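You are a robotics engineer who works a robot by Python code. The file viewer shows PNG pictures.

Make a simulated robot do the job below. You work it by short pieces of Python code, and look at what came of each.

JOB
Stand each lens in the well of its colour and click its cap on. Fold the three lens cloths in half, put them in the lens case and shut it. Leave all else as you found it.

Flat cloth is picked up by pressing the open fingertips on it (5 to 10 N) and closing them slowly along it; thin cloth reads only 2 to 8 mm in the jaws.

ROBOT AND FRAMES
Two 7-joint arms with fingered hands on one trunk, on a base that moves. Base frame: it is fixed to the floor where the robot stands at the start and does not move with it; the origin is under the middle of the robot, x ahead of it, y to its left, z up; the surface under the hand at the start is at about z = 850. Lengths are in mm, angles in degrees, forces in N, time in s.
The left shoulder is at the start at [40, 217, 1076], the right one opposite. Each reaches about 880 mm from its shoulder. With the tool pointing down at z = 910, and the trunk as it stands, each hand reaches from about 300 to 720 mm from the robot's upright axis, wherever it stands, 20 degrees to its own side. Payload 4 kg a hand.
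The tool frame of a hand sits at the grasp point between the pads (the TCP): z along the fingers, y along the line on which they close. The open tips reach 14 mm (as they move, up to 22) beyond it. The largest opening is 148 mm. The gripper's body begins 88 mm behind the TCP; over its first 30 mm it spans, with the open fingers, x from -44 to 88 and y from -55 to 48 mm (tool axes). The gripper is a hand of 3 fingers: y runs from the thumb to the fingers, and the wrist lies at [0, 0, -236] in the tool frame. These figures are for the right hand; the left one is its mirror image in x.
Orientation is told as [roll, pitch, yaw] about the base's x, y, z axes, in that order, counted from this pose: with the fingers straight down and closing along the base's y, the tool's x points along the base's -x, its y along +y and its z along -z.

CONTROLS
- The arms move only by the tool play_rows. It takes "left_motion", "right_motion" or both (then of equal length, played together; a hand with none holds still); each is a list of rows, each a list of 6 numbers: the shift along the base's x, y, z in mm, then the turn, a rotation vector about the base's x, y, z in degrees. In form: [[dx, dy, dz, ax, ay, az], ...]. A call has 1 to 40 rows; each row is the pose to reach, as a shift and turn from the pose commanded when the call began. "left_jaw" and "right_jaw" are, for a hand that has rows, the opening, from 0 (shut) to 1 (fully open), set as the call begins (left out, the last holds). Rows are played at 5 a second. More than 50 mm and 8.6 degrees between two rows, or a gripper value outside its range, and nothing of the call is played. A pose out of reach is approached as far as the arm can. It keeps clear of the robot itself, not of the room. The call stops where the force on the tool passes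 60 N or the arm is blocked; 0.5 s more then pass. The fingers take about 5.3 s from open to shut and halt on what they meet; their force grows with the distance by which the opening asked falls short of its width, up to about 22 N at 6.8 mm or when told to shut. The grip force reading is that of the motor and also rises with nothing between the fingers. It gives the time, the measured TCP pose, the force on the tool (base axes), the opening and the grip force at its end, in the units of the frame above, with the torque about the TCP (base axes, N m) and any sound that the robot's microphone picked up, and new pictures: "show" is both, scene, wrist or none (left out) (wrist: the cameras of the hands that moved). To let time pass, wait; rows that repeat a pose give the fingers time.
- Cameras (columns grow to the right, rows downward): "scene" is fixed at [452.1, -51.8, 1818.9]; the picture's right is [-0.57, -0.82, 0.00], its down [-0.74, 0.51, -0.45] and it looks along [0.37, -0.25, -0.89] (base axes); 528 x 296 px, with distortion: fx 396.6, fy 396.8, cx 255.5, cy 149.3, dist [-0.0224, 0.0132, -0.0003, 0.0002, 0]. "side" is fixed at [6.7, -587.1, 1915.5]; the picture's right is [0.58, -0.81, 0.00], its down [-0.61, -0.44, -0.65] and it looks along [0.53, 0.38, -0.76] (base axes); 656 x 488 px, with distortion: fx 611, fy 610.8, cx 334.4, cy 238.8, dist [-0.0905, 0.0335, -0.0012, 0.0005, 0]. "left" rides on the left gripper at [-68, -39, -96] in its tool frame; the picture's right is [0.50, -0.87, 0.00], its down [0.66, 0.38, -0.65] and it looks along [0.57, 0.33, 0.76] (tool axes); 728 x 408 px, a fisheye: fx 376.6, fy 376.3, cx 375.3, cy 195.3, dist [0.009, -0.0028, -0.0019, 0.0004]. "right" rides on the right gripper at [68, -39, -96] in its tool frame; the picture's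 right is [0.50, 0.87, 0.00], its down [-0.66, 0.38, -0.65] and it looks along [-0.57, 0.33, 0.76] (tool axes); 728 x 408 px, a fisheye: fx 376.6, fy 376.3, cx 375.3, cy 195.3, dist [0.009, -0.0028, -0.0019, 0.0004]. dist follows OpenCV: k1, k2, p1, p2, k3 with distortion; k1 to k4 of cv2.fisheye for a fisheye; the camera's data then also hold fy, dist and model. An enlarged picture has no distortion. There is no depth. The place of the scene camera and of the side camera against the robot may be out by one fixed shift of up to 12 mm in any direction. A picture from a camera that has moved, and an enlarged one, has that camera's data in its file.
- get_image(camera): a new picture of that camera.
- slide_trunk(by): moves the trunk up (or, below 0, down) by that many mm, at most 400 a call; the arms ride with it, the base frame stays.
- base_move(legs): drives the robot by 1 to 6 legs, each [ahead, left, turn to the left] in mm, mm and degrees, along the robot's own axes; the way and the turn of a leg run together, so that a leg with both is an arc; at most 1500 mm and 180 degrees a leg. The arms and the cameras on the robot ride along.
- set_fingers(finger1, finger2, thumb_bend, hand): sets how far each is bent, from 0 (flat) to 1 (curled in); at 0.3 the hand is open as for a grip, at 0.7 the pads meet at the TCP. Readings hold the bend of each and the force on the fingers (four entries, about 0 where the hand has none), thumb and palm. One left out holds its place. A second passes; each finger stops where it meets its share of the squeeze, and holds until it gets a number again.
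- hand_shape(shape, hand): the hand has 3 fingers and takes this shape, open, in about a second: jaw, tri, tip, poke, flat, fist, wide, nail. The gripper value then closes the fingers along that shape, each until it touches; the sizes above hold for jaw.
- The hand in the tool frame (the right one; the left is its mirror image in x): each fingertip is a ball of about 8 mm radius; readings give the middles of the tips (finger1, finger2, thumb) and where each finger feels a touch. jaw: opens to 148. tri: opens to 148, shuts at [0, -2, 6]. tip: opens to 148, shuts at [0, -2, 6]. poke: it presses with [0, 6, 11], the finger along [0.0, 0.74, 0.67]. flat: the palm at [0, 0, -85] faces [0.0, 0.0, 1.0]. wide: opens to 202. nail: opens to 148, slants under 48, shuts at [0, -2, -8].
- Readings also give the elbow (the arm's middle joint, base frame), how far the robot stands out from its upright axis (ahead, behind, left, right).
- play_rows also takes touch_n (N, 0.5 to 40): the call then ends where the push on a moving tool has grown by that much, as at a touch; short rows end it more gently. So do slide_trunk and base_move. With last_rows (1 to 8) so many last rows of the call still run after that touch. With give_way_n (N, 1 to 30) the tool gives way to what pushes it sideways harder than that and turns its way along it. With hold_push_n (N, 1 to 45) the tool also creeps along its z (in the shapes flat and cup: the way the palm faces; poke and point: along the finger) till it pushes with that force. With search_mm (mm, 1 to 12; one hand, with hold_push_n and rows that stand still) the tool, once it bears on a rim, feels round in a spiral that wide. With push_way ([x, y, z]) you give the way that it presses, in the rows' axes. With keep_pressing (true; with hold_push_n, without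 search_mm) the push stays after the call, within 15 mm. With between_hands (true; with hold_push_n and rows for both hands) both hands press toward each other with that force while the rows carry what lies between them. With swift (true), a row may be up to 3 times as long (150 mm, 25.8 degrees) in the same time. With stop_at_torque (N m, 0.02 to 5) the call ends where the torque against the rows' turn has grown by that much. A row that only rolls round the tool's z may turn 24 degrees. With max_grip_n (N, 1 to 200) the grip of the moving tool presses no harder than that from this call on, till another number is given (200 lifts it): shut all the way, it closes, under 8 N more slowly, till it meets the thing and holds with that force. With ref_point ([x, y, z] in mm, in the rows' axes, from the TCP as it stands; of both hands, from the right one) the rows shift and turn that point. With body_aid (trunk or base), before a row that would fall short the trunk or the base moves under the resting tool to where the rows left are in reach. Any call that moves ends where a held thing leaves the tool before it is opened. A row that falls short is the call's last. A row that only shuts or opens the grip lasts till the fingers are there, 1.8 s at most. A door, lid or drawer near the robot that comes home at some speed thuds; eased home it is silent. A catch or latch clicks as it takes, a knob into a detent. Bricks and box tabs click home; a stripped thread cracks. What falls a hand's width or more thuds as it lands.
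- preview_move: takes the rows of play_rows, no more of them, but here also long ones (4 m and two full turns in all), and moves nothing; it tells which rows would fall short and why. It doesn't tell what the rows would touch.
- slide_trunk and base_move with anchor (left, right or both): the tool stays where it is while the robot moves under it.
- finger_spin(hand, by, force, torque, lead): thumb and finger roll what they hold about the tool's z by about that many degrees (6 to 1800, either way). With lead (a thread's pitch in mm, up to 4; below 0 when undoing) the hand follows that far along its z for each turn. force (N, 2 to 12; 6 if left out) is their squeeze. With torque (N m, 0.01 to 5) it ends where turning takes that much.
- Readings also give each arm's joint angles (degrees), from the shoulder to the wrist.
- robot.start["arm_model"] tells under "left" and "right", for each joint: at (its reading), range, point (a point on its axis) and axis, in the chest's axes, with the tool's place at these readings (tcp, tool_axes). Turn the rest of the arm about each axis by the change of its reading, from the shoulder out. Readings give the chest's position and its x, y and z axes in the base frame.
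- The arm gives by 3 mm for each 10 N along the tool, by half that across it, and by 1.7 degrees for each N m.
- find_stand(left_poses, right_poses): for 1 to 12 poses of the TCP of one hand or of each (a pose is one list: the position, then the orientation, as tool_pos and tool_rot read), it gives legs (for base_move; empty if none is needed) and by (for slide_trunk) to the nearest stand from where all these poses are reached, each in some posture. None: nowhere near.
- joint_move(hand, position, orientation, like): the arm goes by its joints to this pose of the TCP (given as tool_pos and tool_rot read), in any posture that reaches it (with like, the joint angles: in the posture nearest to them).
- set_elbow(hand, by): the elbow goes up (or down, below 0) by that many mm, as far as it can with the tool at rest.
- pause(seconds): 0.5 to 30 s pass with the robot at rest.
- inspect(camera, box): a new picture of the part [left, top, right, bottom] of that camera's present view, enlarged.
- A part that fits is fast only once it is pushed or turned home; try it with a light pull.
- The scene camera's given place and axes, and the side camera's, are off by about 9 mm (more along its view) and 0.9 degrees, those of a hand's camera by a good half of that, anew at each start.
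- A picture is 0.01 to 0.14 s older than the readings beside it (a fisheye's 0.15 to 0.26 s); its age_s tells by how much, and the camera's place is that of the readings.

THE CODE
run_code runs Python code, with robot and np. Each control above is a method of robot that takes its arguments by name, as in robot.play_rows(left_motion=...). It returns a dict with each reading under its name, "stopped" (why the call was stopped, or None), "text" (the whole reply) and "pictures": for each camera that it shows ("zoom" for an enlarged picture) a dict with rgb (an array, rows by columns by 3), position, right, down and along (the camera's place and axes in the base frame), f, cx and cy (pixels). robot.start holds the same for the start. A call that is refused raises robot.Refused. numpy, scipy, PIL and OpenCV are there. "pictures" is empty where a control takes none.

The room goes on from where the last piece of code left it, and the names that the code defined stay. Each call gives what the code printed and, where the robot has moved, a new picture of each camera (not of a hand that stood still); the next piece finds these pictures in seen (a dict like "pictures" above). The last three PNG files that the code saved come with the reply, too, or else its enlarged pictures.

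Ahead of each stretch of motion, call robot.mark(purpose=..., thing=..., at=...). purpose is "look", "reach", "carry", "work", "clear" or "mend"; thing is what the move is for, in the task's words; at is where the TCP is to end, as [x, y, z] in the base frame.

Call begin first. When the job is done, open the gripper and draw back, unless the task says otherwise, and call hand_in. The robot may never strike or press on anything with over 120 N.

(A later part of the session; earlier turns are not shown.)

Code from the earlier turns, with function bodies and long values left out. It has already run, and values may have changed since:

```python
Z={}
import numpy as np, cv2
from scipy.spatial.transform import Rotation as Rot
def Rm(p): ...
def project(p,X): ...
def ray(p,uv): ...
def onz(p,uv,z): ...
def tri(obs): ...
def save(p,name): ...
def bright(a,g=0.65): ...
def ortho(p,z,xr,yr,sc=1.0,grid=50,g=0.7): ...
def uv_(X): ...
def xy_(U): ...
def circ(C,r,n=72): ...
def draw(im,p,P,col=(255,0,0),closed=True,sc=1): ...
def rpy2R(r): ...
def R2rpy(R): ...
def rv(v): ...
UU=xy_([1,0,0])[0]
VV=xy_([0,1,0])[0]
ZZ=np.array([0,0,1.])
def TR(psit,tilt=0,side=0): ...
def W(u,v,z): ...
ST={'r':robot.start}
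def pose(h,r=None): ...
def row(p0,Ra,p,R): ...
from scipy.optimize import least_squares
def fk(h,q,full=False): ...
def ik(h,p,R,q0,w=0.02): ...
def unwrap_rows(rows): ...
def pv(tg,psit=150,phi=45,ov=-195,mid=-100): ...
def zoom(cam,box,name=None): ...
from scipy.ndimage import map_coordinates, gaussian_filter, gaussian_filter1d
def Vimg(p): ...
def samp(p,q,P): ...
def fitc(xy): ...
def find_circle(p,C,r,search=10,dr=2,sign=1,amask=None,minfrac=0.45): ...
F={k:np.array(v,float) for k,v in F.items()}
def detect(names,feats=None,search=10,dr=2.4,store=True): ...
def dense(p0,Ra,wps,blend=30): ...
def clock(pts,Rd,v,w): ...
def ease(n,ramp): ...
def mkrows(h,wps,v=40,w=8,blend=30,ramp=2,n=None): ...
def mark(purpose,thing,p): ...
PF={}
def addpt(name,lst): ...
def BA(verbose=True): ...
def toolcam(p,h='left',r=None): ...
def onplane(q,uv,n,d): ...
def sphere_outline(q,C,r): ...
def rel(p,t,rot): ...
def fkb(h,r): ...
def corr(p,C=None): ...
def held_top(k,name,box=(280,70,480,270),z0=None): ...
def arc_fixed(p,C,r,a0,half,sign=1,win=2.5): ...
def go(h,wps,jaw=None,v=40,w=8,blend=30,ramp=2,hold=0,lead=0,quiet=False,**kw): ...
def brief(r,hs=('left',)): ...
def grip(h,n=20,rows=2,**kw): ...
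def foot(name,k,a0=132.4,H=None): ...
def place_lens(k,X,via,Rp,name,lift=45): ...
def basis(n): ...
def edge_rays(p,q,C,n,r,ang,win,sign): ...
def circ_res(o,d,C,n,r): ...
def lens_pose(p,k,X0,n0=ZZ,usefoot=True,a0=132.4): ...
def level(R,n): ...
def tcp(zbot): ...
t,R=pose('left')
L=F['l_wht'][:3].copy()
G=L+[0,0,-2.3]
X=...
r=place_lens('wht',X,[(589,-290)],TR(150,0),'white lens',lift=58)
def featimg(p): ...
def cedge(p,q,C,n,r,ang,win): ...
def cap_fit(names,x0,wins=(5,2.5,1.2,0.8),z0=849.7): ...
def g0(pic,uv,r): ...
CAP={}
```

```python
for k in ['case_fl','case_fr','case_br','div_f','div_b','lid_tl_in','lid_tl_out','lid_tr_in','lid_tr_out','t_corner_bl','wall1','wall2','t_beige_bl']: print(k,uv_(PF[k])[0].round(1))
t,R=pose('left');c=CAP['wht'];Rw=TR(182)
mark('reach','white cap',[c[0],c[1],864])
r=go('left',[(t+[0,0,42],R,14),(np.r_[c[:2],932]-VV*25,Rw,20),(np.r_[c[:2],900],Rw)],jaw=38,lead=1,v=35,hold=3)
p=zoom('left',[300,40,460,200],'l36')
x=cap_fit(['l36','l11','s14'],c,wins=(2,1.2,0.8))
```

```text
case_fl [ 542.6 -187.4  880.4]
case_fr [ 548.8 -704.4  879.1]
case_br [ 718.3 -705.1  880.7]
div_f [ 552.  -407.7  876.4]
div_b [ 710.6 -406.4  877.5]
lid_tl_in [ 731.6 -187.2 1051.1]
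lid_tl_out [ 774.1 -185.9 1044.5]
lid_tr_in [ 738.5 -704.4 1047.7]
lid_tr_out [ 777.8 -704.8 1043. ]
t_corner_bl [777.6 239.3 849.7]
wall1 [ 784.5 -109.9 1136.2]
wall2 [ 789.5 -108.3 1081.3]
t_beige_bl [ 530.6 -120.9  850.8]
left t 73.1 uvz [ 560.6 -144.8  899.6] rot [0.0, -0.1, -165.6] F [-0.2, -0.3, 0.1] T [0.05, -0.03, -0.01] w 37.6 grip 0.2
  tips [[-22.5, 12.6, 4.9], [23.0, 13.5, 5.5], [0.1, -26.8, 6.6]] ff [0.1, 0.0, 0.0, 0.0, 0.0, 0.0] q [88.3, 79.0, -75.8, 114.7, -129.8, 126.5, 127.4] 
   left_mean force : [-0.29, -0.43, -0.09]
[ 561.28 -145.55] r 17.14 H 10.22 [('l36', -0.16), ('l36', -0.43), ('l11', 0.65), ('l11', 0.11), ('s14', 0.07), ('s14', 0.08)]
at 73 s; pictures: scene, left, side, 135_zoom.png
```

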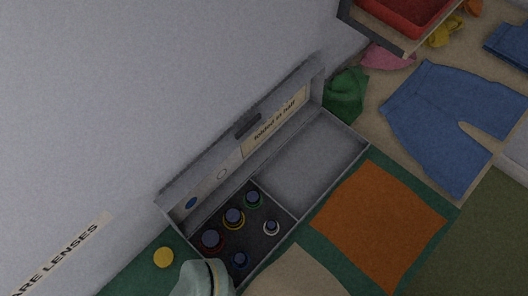

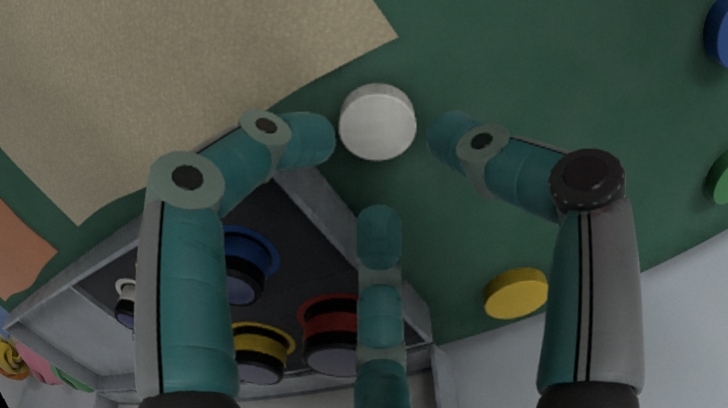

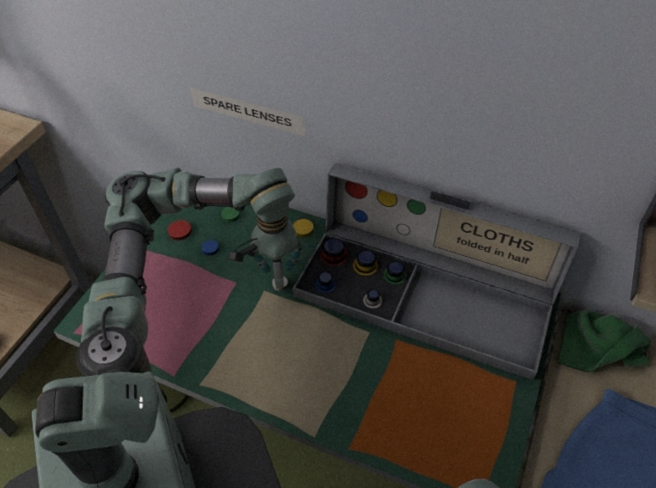

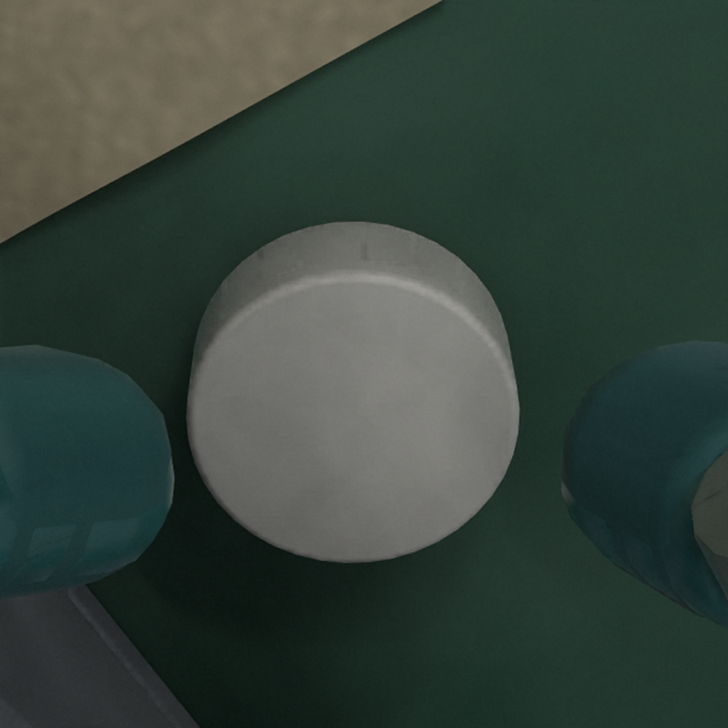

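```python
zoom('scene',[190,185,290,275],'c9');zoom('side',[305,225,415,315],'s20')
TOP={}
for k in ['red','yel','grn','blu','wht']:
    C=np.r_[F['w_'+k][:2],F['l_'+k][2]+4.3];ob=[]
    for nme in ['c9','s20']:
        o=find_circle(Z[nme],C,F['l_'+k][3],3,0.8)
        if o: ob.append((corr(Z[nme]),o['uv']));print(k,nme,uv_(o['C']-C)[0][:2].round(2),round(o['r']-F['l_'+k][3],2),o['n'])
    TOP[k]=tri(ob)[0] if len(ob)==2 else C;print('  top',uv_(TOP[k])[0].round(2),'dz',round(TOP[k][2]-C[2],2))
CAP['wht'][:2]=x[:2];c=CAP['wht']
r=go('left',[(np.r_[c[:2],858],Rw)],jaw=44,v=5,ramp=1,touch_n=3)
```

```text
red c9 [-0.17  0.34] 0.07 120
red s20 [0.17 0.63] 0.11 120
  top [ 668.89 -227.39  903.36] dz 0.66
yel c9 [ 1.53 -0.78] -0.02 120
yel s20 [ 2.08 -0.4 ] 0.01 120
  top [ 671.03 -303.57  899.26] dz 0.97
grn c9 [0.54 0.23] -0.0 120
grn s20 [0.94 0.4 ] 0.05 120
  top [ 670.54 -371.71  897.22] dz 0.59
blu c9 [0.62 0.25] -0.05 120
blu s20 [1.03 0.71] 0.0 120
  top [ 587.76 -242.88  895.91] dz 0.91
wht c9 [ 1.2  -0.51] -0.01 119
wht s20 [ 1.68 -0.06] 0.03 120
  top [ 588.98 -351.87  893.8 ] dz 0.97
STOPPED stopped in row 10 (left hand): the force on the tool changed by as much as was asked; the commanded pose now lies on the row's line, as far along as the tool got
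left t 75.6 uvz [ 561.2 -145.6  865.6] rot [0.1, -0.1, -165.6] F [-0.2, 0.6, 1.3] T [-0.09, -0.03, -0.01] w 43.0 grip 0.0
  tips [[-26.4, 14.1, 6.0], [26.4, 14.6, 6.5], [0.0, -30.5, 6.1]] ff [1.2, 0.2, 0.1, 0.0, 0.0, 0.0] q [82.6, 79.5, -76.0, 115.4, -128.6, 118.9, 131.5] [[-25.0, 13.4, 14.7], None, None]
at 76 s; pictures: scene, left, side, 137_zoom.png, 138_zoom.png
```

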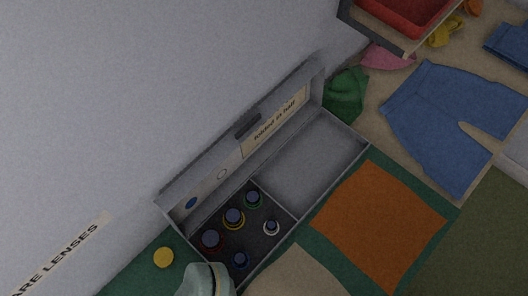

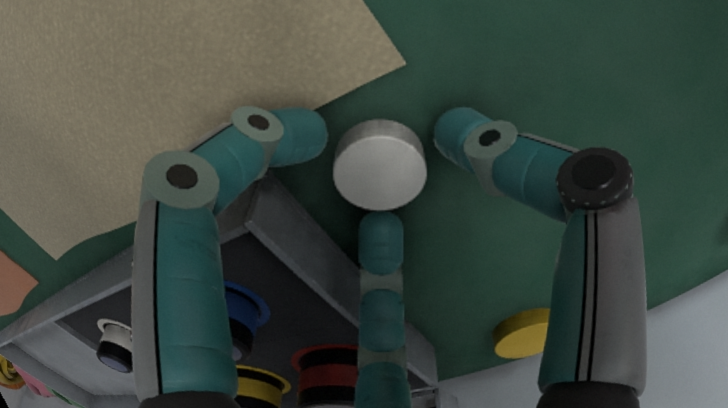

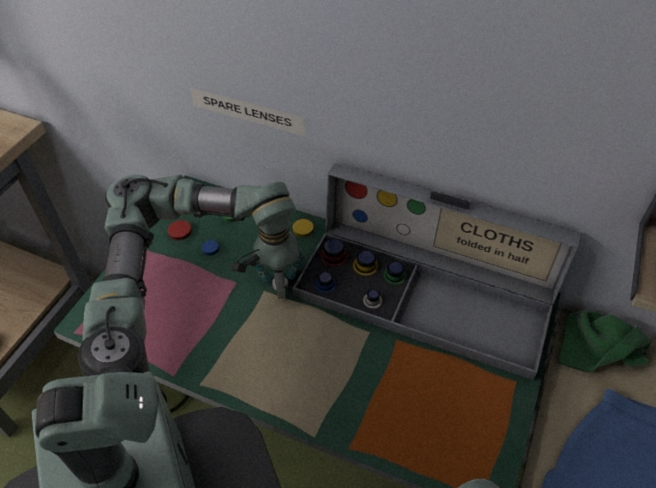

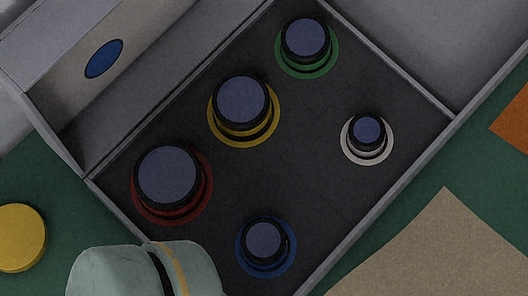

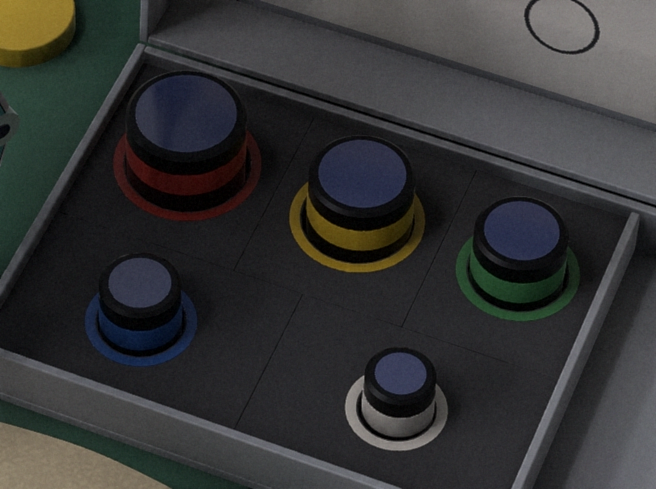

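```python
r=robot.play_rows(left_motion=[[0,0,-1.2,0,0,0]]*4,left_jaw=0.0,max_grip_n=20);ST['r']=r;brief(r)
def cap_pose(p,k,X0,H=10.0,free_tilt=False,wins=(2.0,1.0,0.7)):
    "middle of the cap's bottom rim, from its outline"
    q=corr(p);o=q['position'];rr=CAP[k][2];x=np.r_[X0,0,0]
    for win in wins:
        a0=np.arctan2(o[1]-x[1],o[0]-x[0]);n=np.r_[x[3:],1];n/=np.linalg.norm(n)
        d0=cedge(p,q,x[:3]+n*0.1,n,rr,a0+np.radians(np.linspace(-42,42,40)),win)
        d1=cedge(p,q,x[:3]+n*(H-0.4),n,rr,a0+np.radians(np.r_[np.linspace(88,160,35),np.linspace(200,272,35)]),win)
        def res(x):
            n=np.r_[x[3:],1];n/=np.linalg.norm(n)
            return np.r_[circ_res(o,d0,x[:3]+n*0.1,n,rr),circ_res(o,d1,x[:3]+n*(H-0.4),n,rr),x[3:]*(2 if free_tilt else 300),(x[2]-X0[2])*0.15]
        s=least_squares(res,x,loss='cauchy',f_scale=0.15);x=s.x
    t,R=pose('left')
    print('cap bottom',uv_(x[:3])[0].round(2),'-TCP',uv_(x[:3]-t)[0].round(2),'lean',np.degrees(uv_(np.r_[x[3:],1])[0][:2]).round(1),'res',np.median(np.abs(s.fun)).round(3));return x[:3]
p=zoom('left',[295,95,465,265],'l37');t,R=pose('left')
Xc=cap_pose(p,'wht',np.r_[t[:2],850.]);cap_pose(p,'wht',np.r_[t[:2],850.],free_tilt=True)
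save(bright(p['rgb']),'a.png')
```

```text
left t 77.0 uvz [ 561.9 -146.4  864.8] rot [0.1, -0.1, -165.7] F [-0.3, -0.6, 1.8] T [-0.05, -0.05, 0.01] w 28.3 grip 19.6
  tips [[-19.1, 11.3, 4.2], [17.8, 12.3, 5.2], [0.1, -19.6, 5.5]] ff [19.1, 19.0, 0.0, 0.1, 18.6, 0.0] q [82.5, 79.4, -76.0, 115.2, -128.6, 118.7, 131.5] [[-14.6, 8.7, 6.1], [14.3, 8.5, 6.3], [0.0, -14.6, 4.3]]
   left_mean force : [-1.27, -0.96, 3.13]
cap bottom [ 561.43 -147.64  848.49] -TCP [ -0.44  -1.27 -16.31] lean [-0.  0.] res 0.098
cap bottom [ 562.65 -148.27  847.  ] -TCP [  0.77  -1.9  -17.8 ] lean [-3.6  1.9] res 0.008
at 77 s; pictures: scene, left, side, a.png
```

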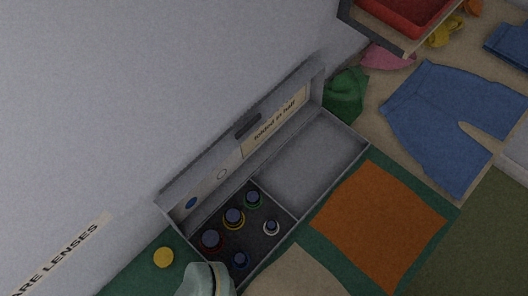

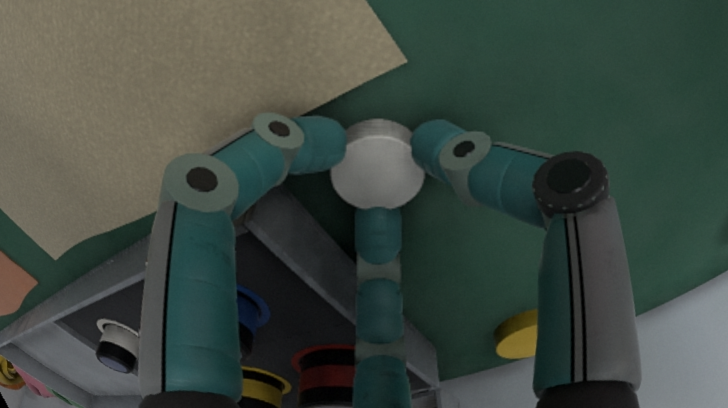

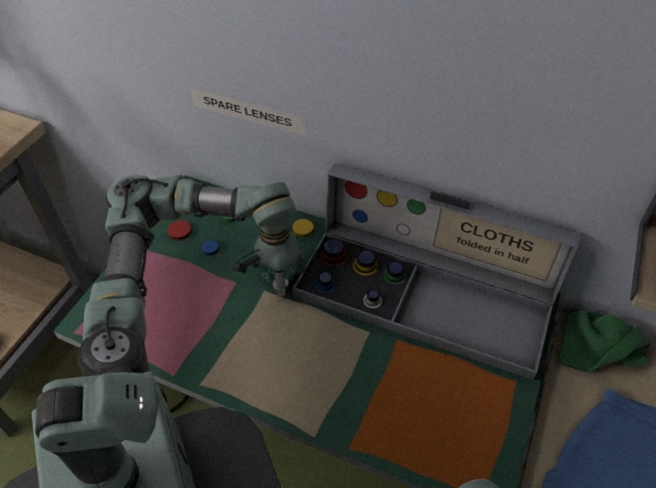

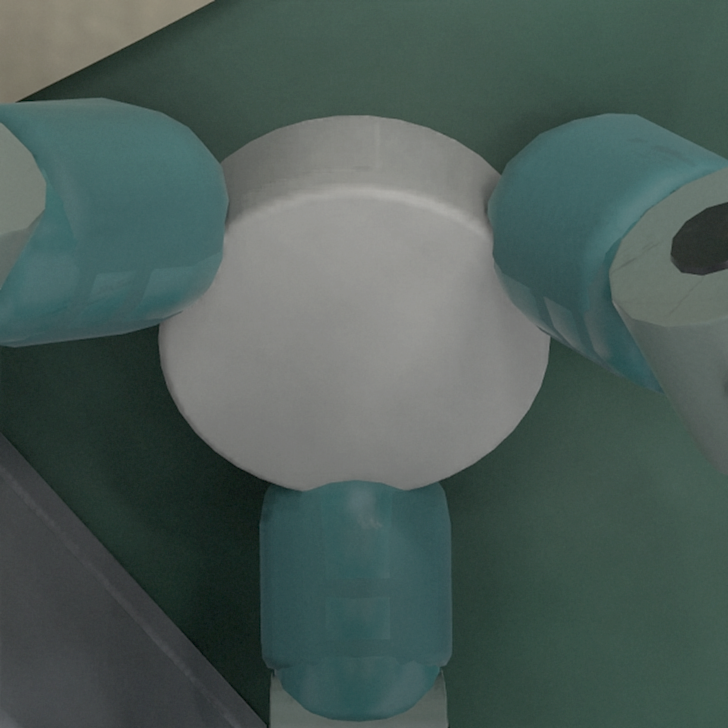

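```python
def cap_pose(p,k,X0,H=10.2,wins=(2.0,1.0,0.7),rr=None):
    "middle of the cap's bottom rim at a known height, from its outline; radius free"
    q=corr(p);o=q['position'];x=np.r_[X0[:2],rr or CAP[k][2],H];z=X0[2]
    for win in wins:
        a0=np.arctan2(o[1]-x[1],o[0]-x[0])
        d0=cedge(p,q,np.r_[x[:2],z+0.1],ZZ,x[2],a0+np.radians(np.linspace(-40,40,40)),win)
        d1=cedge(p,q,np.r_[x[:2],z+x[3]-0.4],ZZ,x[2],a0+np.radians(np.r_[np.linspace(92,155,35),np.linspace(205,268,35)]),win)
        res=lambda x: np.r_[circ_res(o,d0,np.r_[x[:2],z+0.1],ZZ,x[2]),circ_res(o,d1,np.r_[x[:2],z+x[3]-0.4],ZZ,x[2]),(x[3]-H)*0.1]
        s=least_squares(res,x,loss='cauchy',f_scale=0.15);x=s.x
    t,R=pose('left');X=np.r_[x[:2],z]
    print('cap bottom',uv_(X)[0].round(2),'-TCP',uv_(X-t)[0].round(2),'r',x[2].round(2),'H',x[3].round(2),'res',np.median(np.abs(s.fun)).round(3));return X,x[2],x[3]
t,R=pose('left')
cap_pose(Z['l36'],'wht',np.r_[CAP['wht'][:2],849.7])
Xc,rc,Hc=cap_pose(Z['l37'],'wht',np.r_[t[:2],849.7])
off=R.T@(Xc-t);T_=TOP['wht']
def tcp(zb,Rp): return np.r_[T_[:2],zb]-Rp@off
mark('carry','white cap',tcp(T_[2]-8,Rw))
r=go('left',[(t+[0,0,58],Rw,22),(tcp(913,Rw)+VV*50,Rw,25),(tcp(T_[2]+14,Rw),Rw)],v=35,hold=3)
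p=zoom('left',[295,70,465,240],'l38');t,R=pose('left')
Xc2,_,_=cap_pose(p,'wht',t+R@off,H=Hc,rr=rc)
save(bright(p['rgb']),'a.png');save(bright(zoom('side',[335,255,405,315],'s21')['rgb']),'b.png')
```

```text
cap bottom [ 560.49 -145.77  849.7 ] -TCP [ -1.39   0.6  -15.1 ] r 16.39 H 11.43 res 0.003
cap bottom [ 559.98 -146.91  849.7 ] -TCP [ -1.9   -0.54 -15.1 ] r 16.22 H 11.7 res 0.004
STOPPED stopped in row 10 (left hand): the held thing left the tool; the commanded pose is now the measured one
left t 79.4 uvz [ 590.3 -349.7  922.6] rot [-0.1, -0.1, -165.7] F [-0.3, 0.3, 0.0] T [-0.09, -0.04, 0.0] w 10.7 grip 0.1
  tips [[-10.7, 6.0, 5.1], [11.0, 6.2, 5.1], [-0.3, -13.1, 6.0]] ff [0.0, 0.0, 0.0, 0.1, 0.1, 0.0] q [92.1, 46.0, -77.2, 86.3, -137.5, 131.5, 128.5] 
   heard : thud
cap bottom [ 585.88 -348.53  907.5 ] -TCP [ -4.4    1.18 -15.1 ] r 14.14 H 17.89 res 0.377
at 80 s; pictures: scene, left, side, a.png, b.png
```

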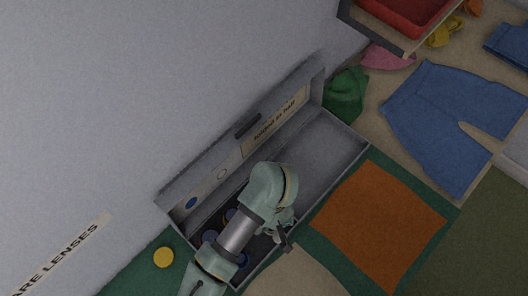

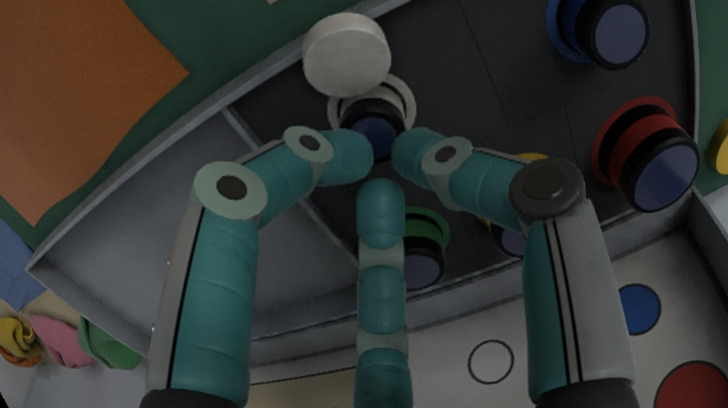

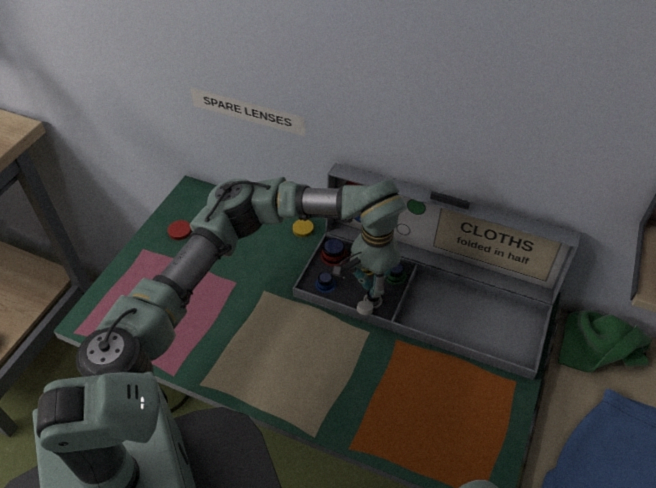

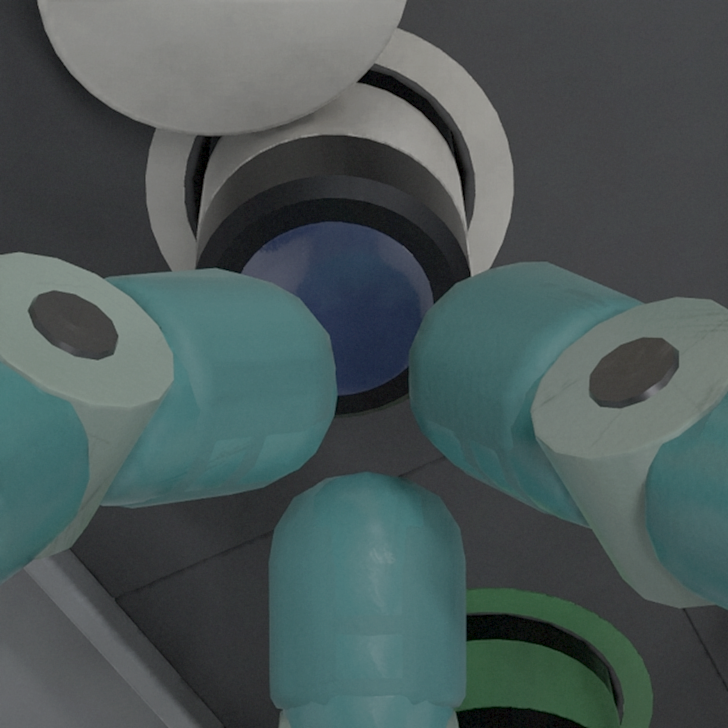

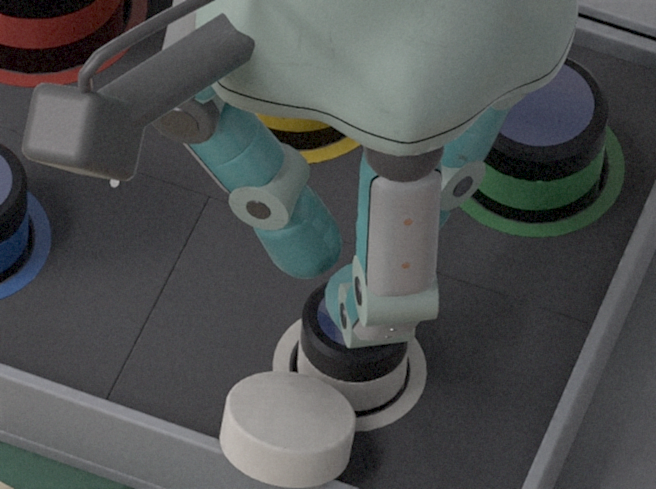

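```python
mark('mend','white cap',pose('left')[0])
r=robot.pause(seconds=0.8);ST['r']=r;brief(r)
p=zoom('left',[270,0,430,160],'l39');save(bright(p['rgb']),'a.png')
p=zoom('side',[335,275,400,335],'s22');save(bright(p['rgb']),'b.png')
p=zoom('scene',[250,205,320,265],'c10');save(bright(p['rgb']),'c.png')
```

```text
left t 80.4 uvz [ 590.5 -349.5  922.3] rot [0.0, 0.0, -165.7] F [-0.5, 0.1, -0.6] T [-0.05, -0.06, 0.0] w 0.0 grip 3.2
  tips [[-5.6, 3.7, 7.6], [7.2, 4.1, 6.7], [-1.0, -6.9, 7.8]] ff [0.0, 0.0, 0.0, 0.1, 0.0, 0.0] q [92.0, 46.1, -77.1, 86.4, -137.5, 131.4, 128.5] 
   left_mean force : [-0.48, 0.02, -0.33]
at 80 s; pictures: scene, left, side, a.png, b.png, c.png
```

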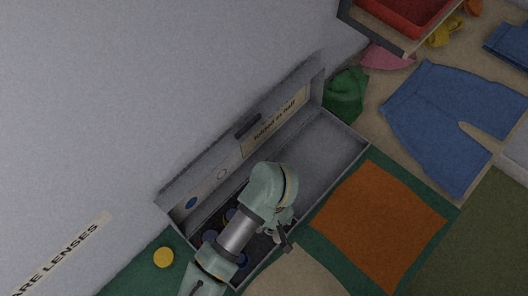

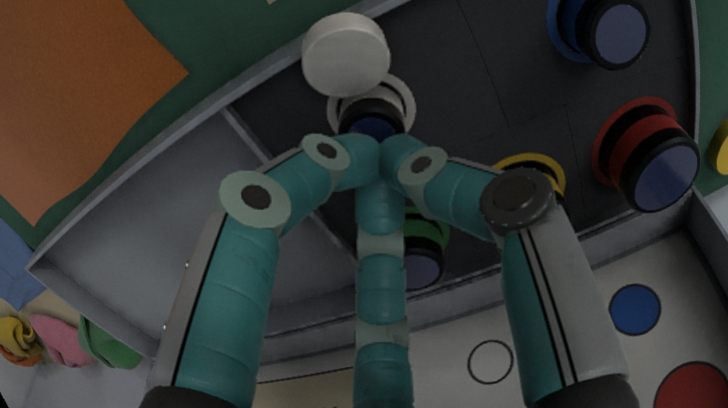

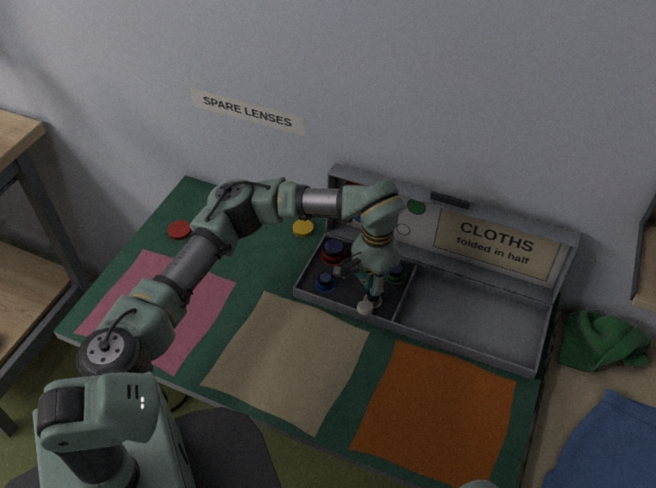

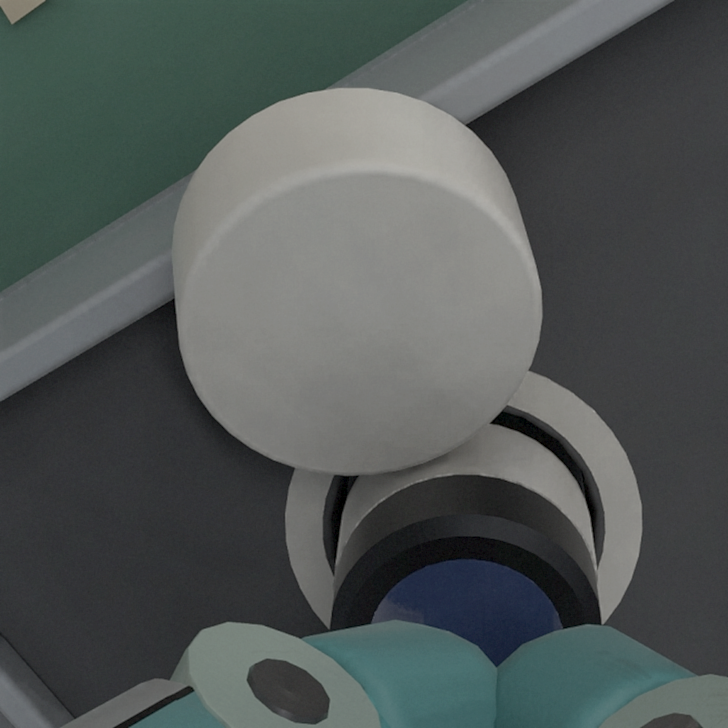

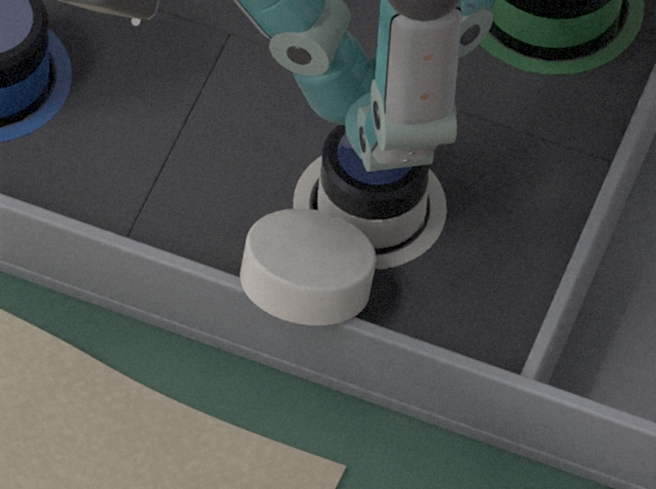

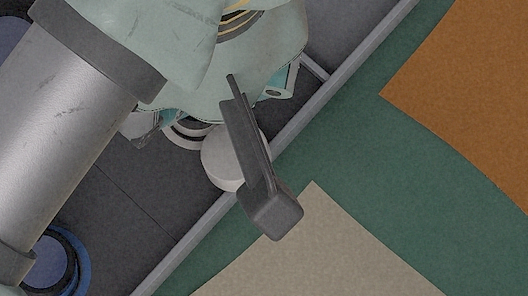

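```python
def cyl_fit(names,X0,n0,r0,H0,wins=(3,1.5,0.8,0.6),free=True,show=None):
    x=np.r_[X0,n0[:2]/n0[2],r0,H0]
    def N(x): n=np.r_[x[3:5],1];return n/np.linalg.norm(n)
    for win in wins:
        E=[];n=N(x);a,b=basis(n)
        for nme in names:
            p=Z[nme];q=corr(p);o=q['position'];w=o-x[:3];a0=np.arctan2(w@b,w@a);half=np.arccos(min(x[5]/np.hypot(w@a,w@b),0.99))
            E.append((nme,o,0,cedge(p,q,x[:3]+n*0.1,n,x[5],a0+np.linspace(-half+.15,half-.15,50),win)))
            E.append((nme,o,1,cedge(p,q,x[:3]+n*(x[6]-0.4),n,x[5],a0+np.linspace(half+.15,2*np.pi-half-.15,60),win)))
        def res(x):
            n=N(x);return np.concatenate([circ_res(o,d,x[:3]+n*(x[6]-0.4 if top else 0.1),n,x[5]) for _,o,top,d in E]+[(x[5:]-[r0,H0])*(0.3 if free else 30)])
        s=least_squares(res,x,loss='cauchy',f_scale=0.1*win+0.08);x=s.x
    n=N(x);print('bottom',uv_(x[:3])[0].round(2),'lean(u,v)',np.degrees(np.arcsin(uv_(n)[0][:2])).round(1),'r',x[5].round(2),'H',x[6].round(2),'res',np.median(np.abs(s.fun)).round(3))
    if show:
        ims=[]
        for nme in names:
            p=Z[nme];q=corr(p);im=bright(p['rgb']).copy();a,b=basis(n);an=np.linspace(0,2*np.pi,60)
            for h in (0,x[6]): draw(im,q,x[:3]+n*h+x[5]*(np.outer(np.cos(an),a)+np.outer(np.sin(an),b)),(255,0,0))
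            ims.append(cv2.resize(im,(int(im.shape[1]*600/im.shape[0]),600)))
        save(np.hstack(ims),show)
    return x[:3],n,x[5],x[6]
Xt,e=tri([(corr(Z['l39']),(360,320)),(corr(Z['s22']),(311,248))]);print(uv_(Xt),e)
n0=rv(VV*17)@ZZ
Xb,nb,rb,Hb=cyl_fit(['l39','s22'],Xt-n0*11,n0,16.6,11.3,show='a.png')
cyl_fit(['l36','l11','s14','s11'],np.r_[CAP['wht'][:2],849.7],ZZ,16.6,11.3)
cyl_fit(['l31','l27','s19'],np.r_[CAP['red'][:2],849.7],ZZ,27.3,11.3);
```

```text
[[ 557.08362483 -346.07180336  889.11597985]] [0.8, 0.8]
bottom [ 554.19 -346.    877.65] lean(u,v) [18.8 -1.2] r 16.31 H 11.98 res 0.051
bottom [ 561.43 -145.46  849.45] lean(u,v) [-0.9 -1.2] r 17.07 H 10.4 res 0.15
bottom [607.17 144.12 848.48] lean(u,v) [-0.  -0.1] r 27.07 H 11.48 res 0.105
at 80 s; pictures: a.png
```

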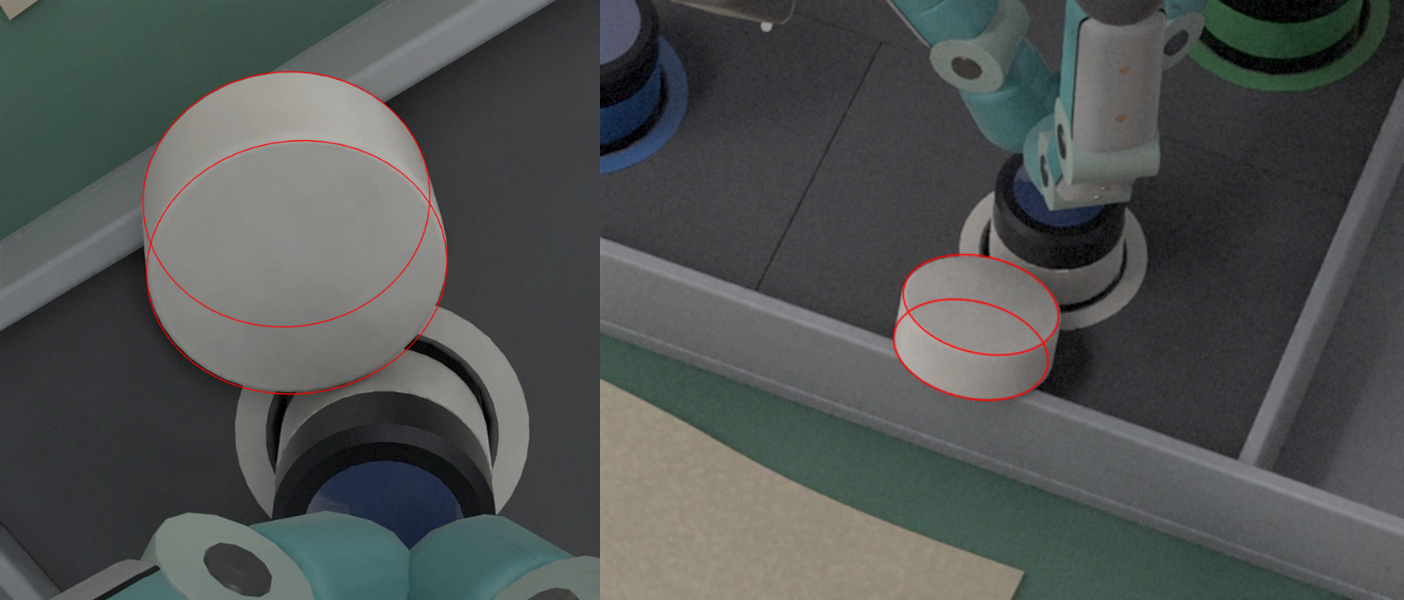

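```python
CAP['wht'][2:]=[16.35,12]
def align(R,n):
    "turn R so that the fingers point along -n"
    z=-R[:,2];ax=np.cross(z,n);s=np.linalg.norm(ax)
    return R if s<1e-9 else Rot.from_rotvec(ax/s*np.arcsin(s)).as_matrix()@R
Rc=align(TR(146),nb);G=Xb+nb*(7.5+5.7)+[0,0,0.5]
mark('mend','white cap',G)
r=go('left',[(G+nb*27,Rc)],jaw=41,v=20,w=7,hold=3)
Xb2,nb2,_,_=cyl_fit([(zoom('left',[290,50,470,230],'l40'),'l40')[1],'s22'],Xb,nb,16.35,12,wins=(1.5,0.8,0.6),free=False,show='a.png')
```

```text
left t 83.3 uvz [ 567.7 -346.5  916.2] rot [9.6, -16.1, 157.0] F [-0.6, 0.7, -0.1] T [-0.12, -0.06, 0.04] w 41.9 grip 0.1
  tips [[-24.7, 14.1, 5.3], [25.7, 13.8, 6.4], [0.1, -27.9, 5.1]] ff [0.0, 0.0, 0.0, 0.1, 0.0, 0.0] q [93.8, 44.0, -83.8, 72.8, -121.2, 133.2, 83.7] 
   left_mean force : [-0.29, 0.28, -0.12]
bottom [ 554.73 -345.18  876.37] lean(u,v) [19.1 -0.9] r 16.47 H 12.0 res 0.128
at 83 s; pictures: scene, left, side, a.png
```

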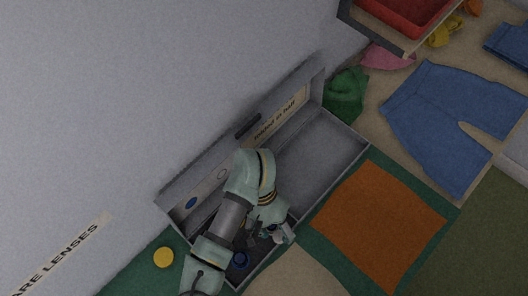

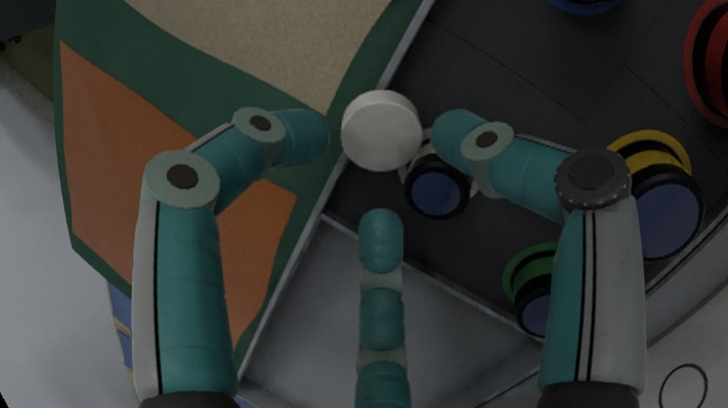

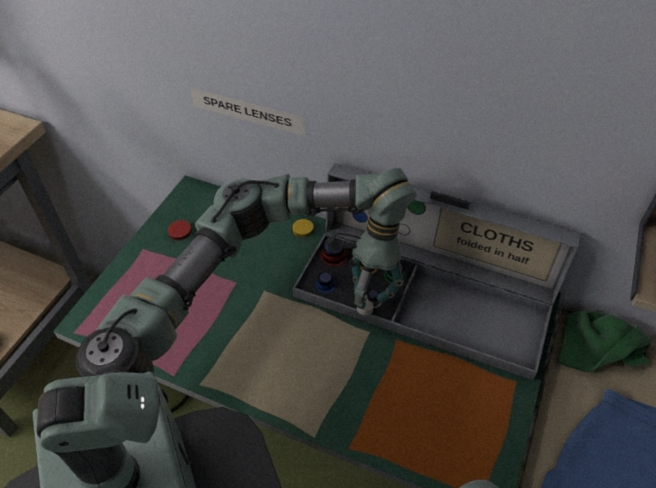

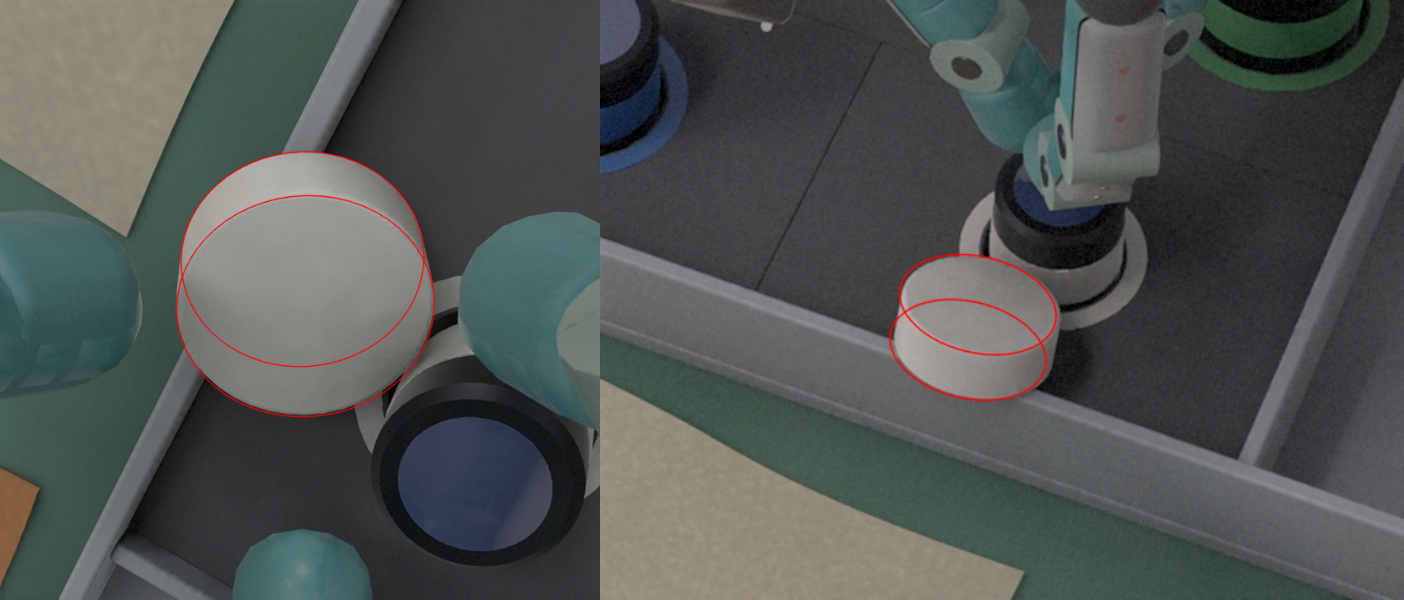

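```python
Xm=(Xb+Xb2)/2;G=Xm+nb*(7.5+5.7)+[0,0,0.5]
r=go('left',[(G+[0,0,15]+UU*1.5,Rc,6),(G+[0,0,-2],Rc)],v=5,ramp=1,touch_n=3)
t,R=pose('left');print('tip height on cap',round((t-Xm)@nb-5.7,1))
```

```text
STOPPED stopped in row 8 (left hand): the force on the tool changed by as much as was asked; the commanded pose now lies on the row's line, as far along as the tool got
left t 85.5 uvz [ 558.8 -345.7  893.5] rot [9.5, -16.0, 157.1] F [-0.4, 0.3, 1.4] T [-0.07, -0.13, 0.01] w 40.9 grip 0.1
  tips [[-24.7, 14.1, 5.3], [25.7, 13.8, 6.4], [0.1, -27.9, 5.1]] ff [0.0, 0.0, 0.0, 0.1, 1.8, 0.0] q [90.3, 44.9, -81.8, 76.3, -121.0, 130.2, 87.6] [None, None, [4.7, -30.2, 15.1]]
tip height on cap 11.3
at 85 s; pictures: scene, left, side
```

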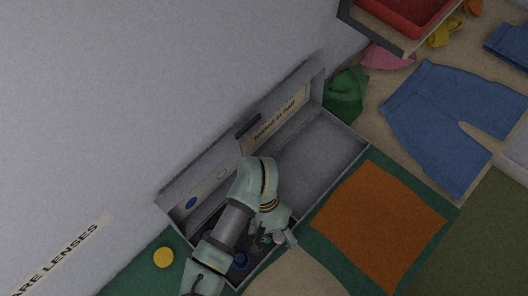

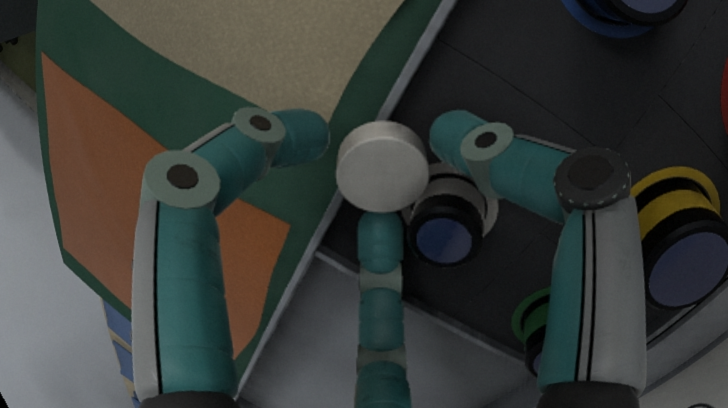

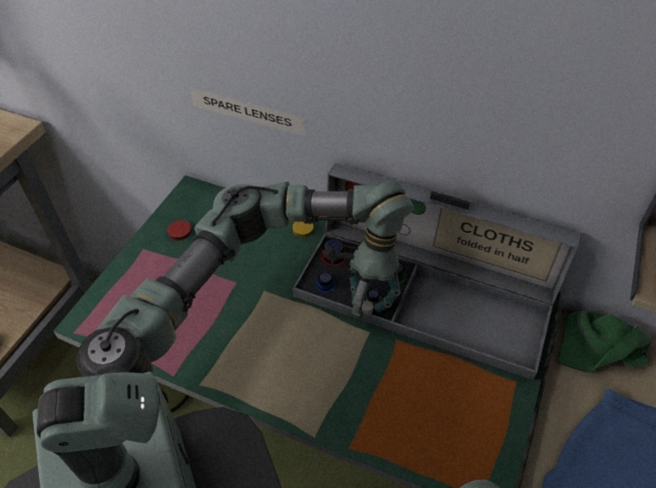

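```python
n2=rv(VV*12.5)@ZZ;Rc2=align(TR(147),n2)
r=go('left',[(W(558.0,-345.7,890.3),Rc2)],v=1.5,w=2.5,ramp=1,touch_n=5)
r=robot.play_rows(left_motion=[[0,0,-0.4,0,0,0]]*2+[[0,0,-0.8,0,0,0]]*4,left_jaw=0.0,max_grip_n=5);ST['r']=r;brief(r)
zoom('left',[290,80,470,260],'l41');zoom('side',[335,275,400,335],'s23')
Xh,nh,_,_=cyl_fit(['l41'],Xm,nb,16.35,12,wins=(2.5,1.5,0.8,0.6),free=False,show='a.png')
save(bright(Z['s23']['rgb']),'b.png')
```

```text
left t 86.7 uvz [ 557.2 -345.3  892.3] rot [6.9, -10.6, 158.7] F [-1.4, 1.1, 4.7] T [0.06, -0.08, 0.02] w 41.1 grip 0.0
  tips [[-24.7, 14.1, 5.3], [25.7, 13.8, 6.4], [0.1, -27.9, 5.1]] ff [0.0, 0.0, 0.1, 0.0, 5.0, 0.0] q [89.4, 46.8, -79.6, 83.6, -124.0, 126.9, 94.9] [None, None, [5.0, -30.1, 15.0]]
left t 88.7 uvz [ 558.  -345.5  891.2] rot [6.9, -10.4, 158.7] F [0.0, 1.6, 4.0] T [0.01, -0.17, 0.02] w 29.8 grip 4.4
  tips [[-20.1, 12.1, 4.4], [19.4, 12.3, 6.0], [-0.9, -20.9, 5.9]] ff [3.6, 4.1, 0.0, 0.1, 8.4, 0.0] q [89.3, 46.8, -79.5, 83.7, -124.1, 126.7, 95.0] [[-15.2, 8.1, 6.3], [14.7, 9.1, 4.9], [2.1, -18.2, 10.4]]
   left_mean force : [0.09, 1.73, 4.04]
bottom [ 552.83 -345.98  877.21] lean(u,v) [18.1  1. ] r 16.35 H 12.0 res 0.049
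at 89 s; pictures: scene, left, side, a.png, b.png
```

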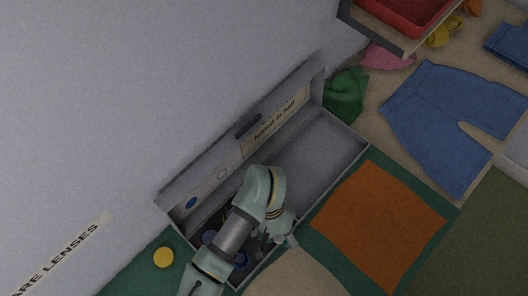

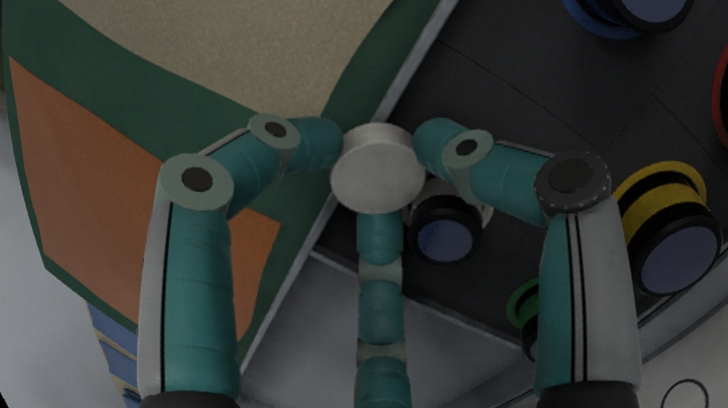

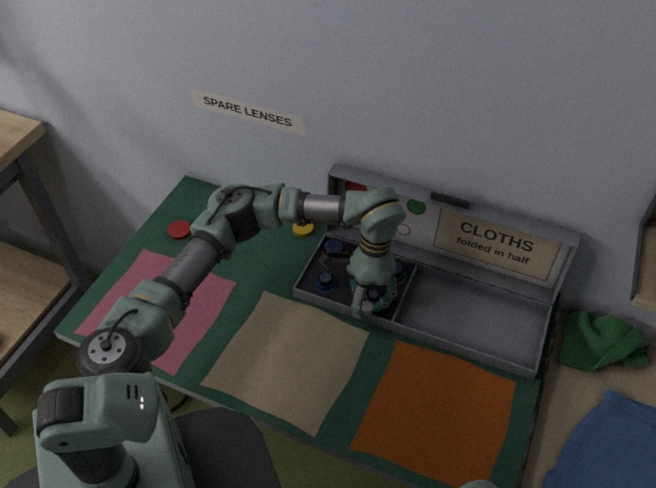

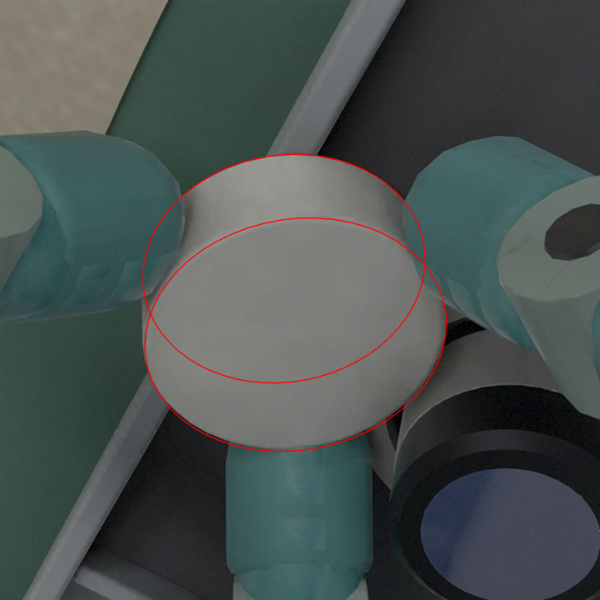

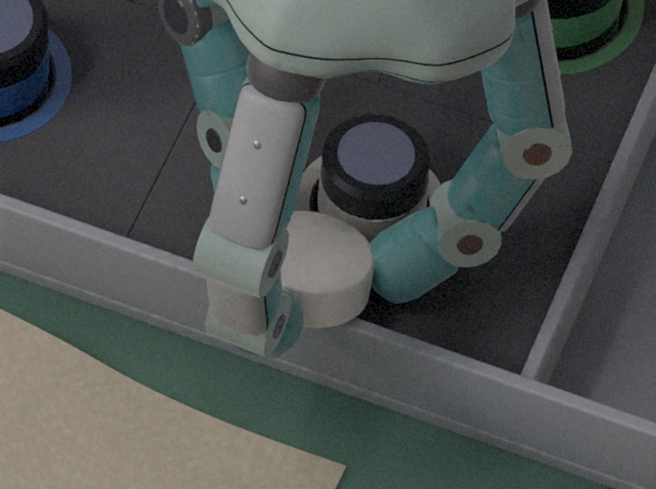

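```python
t,R=pose('left');off=R.T@(Xh-t);nt=R.T@nh;Rp=level(R,nh);T_=TOP['wht'].copy();T_[2]-=0.6
def tcp(zb): return np.r_[T_[:2],zb]-Rp@off
r=go('left',[(t+[0,0,29]-UU*1,R,8),(tcp(T_[2]+13),Rp)],v=12,w=5,hold=3)
t,R=pose('left');zoom('left',[290,70,470,250],'l42');zoom('side',[340,262,405,322],'s24')
Xh,nh,_,_=cyl_fit(['l42'],t+R@off,R@nt,16.35,12,wins=(2.0,1.2,0.8,0.6),free=False,show='a.png')
Xh2,nh2,_,_=cyl_fit(['l42','s24'],Xh,nh,16.35,12,wins=(1.2,0.8,0.6),free=False,show='b.png')
print(uv_(T_).round(2))
```

```text
left t 90.9 uvz [ 589.3 -352.2  919.4] rot [-3.6, 3.9, 159.2] F [-0.3, 0.4, -0.4] T [-0.09, -0.05, -0.02] w 29.4 grip 3.5
  tips [[-20.1, 10.8, 6.0], [20.1, 10.8, 6.3], [0.9, -21.9, 5.7]] ff [2.6, 3.0, 0.1, 0.0, 3.2, 0.0] q [95.7, 46.2, -83.9, 90.8, -135.6, 125.7, 100.9] [[-15.0, 8.7, 5.7], [14.5, 8.6, 4.9], [0.1, -14.7, 5.2]]
   left_mean force : [-0.37, 0.23, -0.25]
bottom [ 588.98 -351.92  904.21] lean(u,v) [-0.8  0.3] r 16.35 H 12.0 res 0.013
bottom [ 589.32 -352.27  903.62] lean(u,v) [-0.8 -0.3] r 16.51 H 12.0 res 0.153
[[ 588.98 -351.87  893.2 ]]
at 91 s; pictures: scene, left, side, a.png, b.png
```

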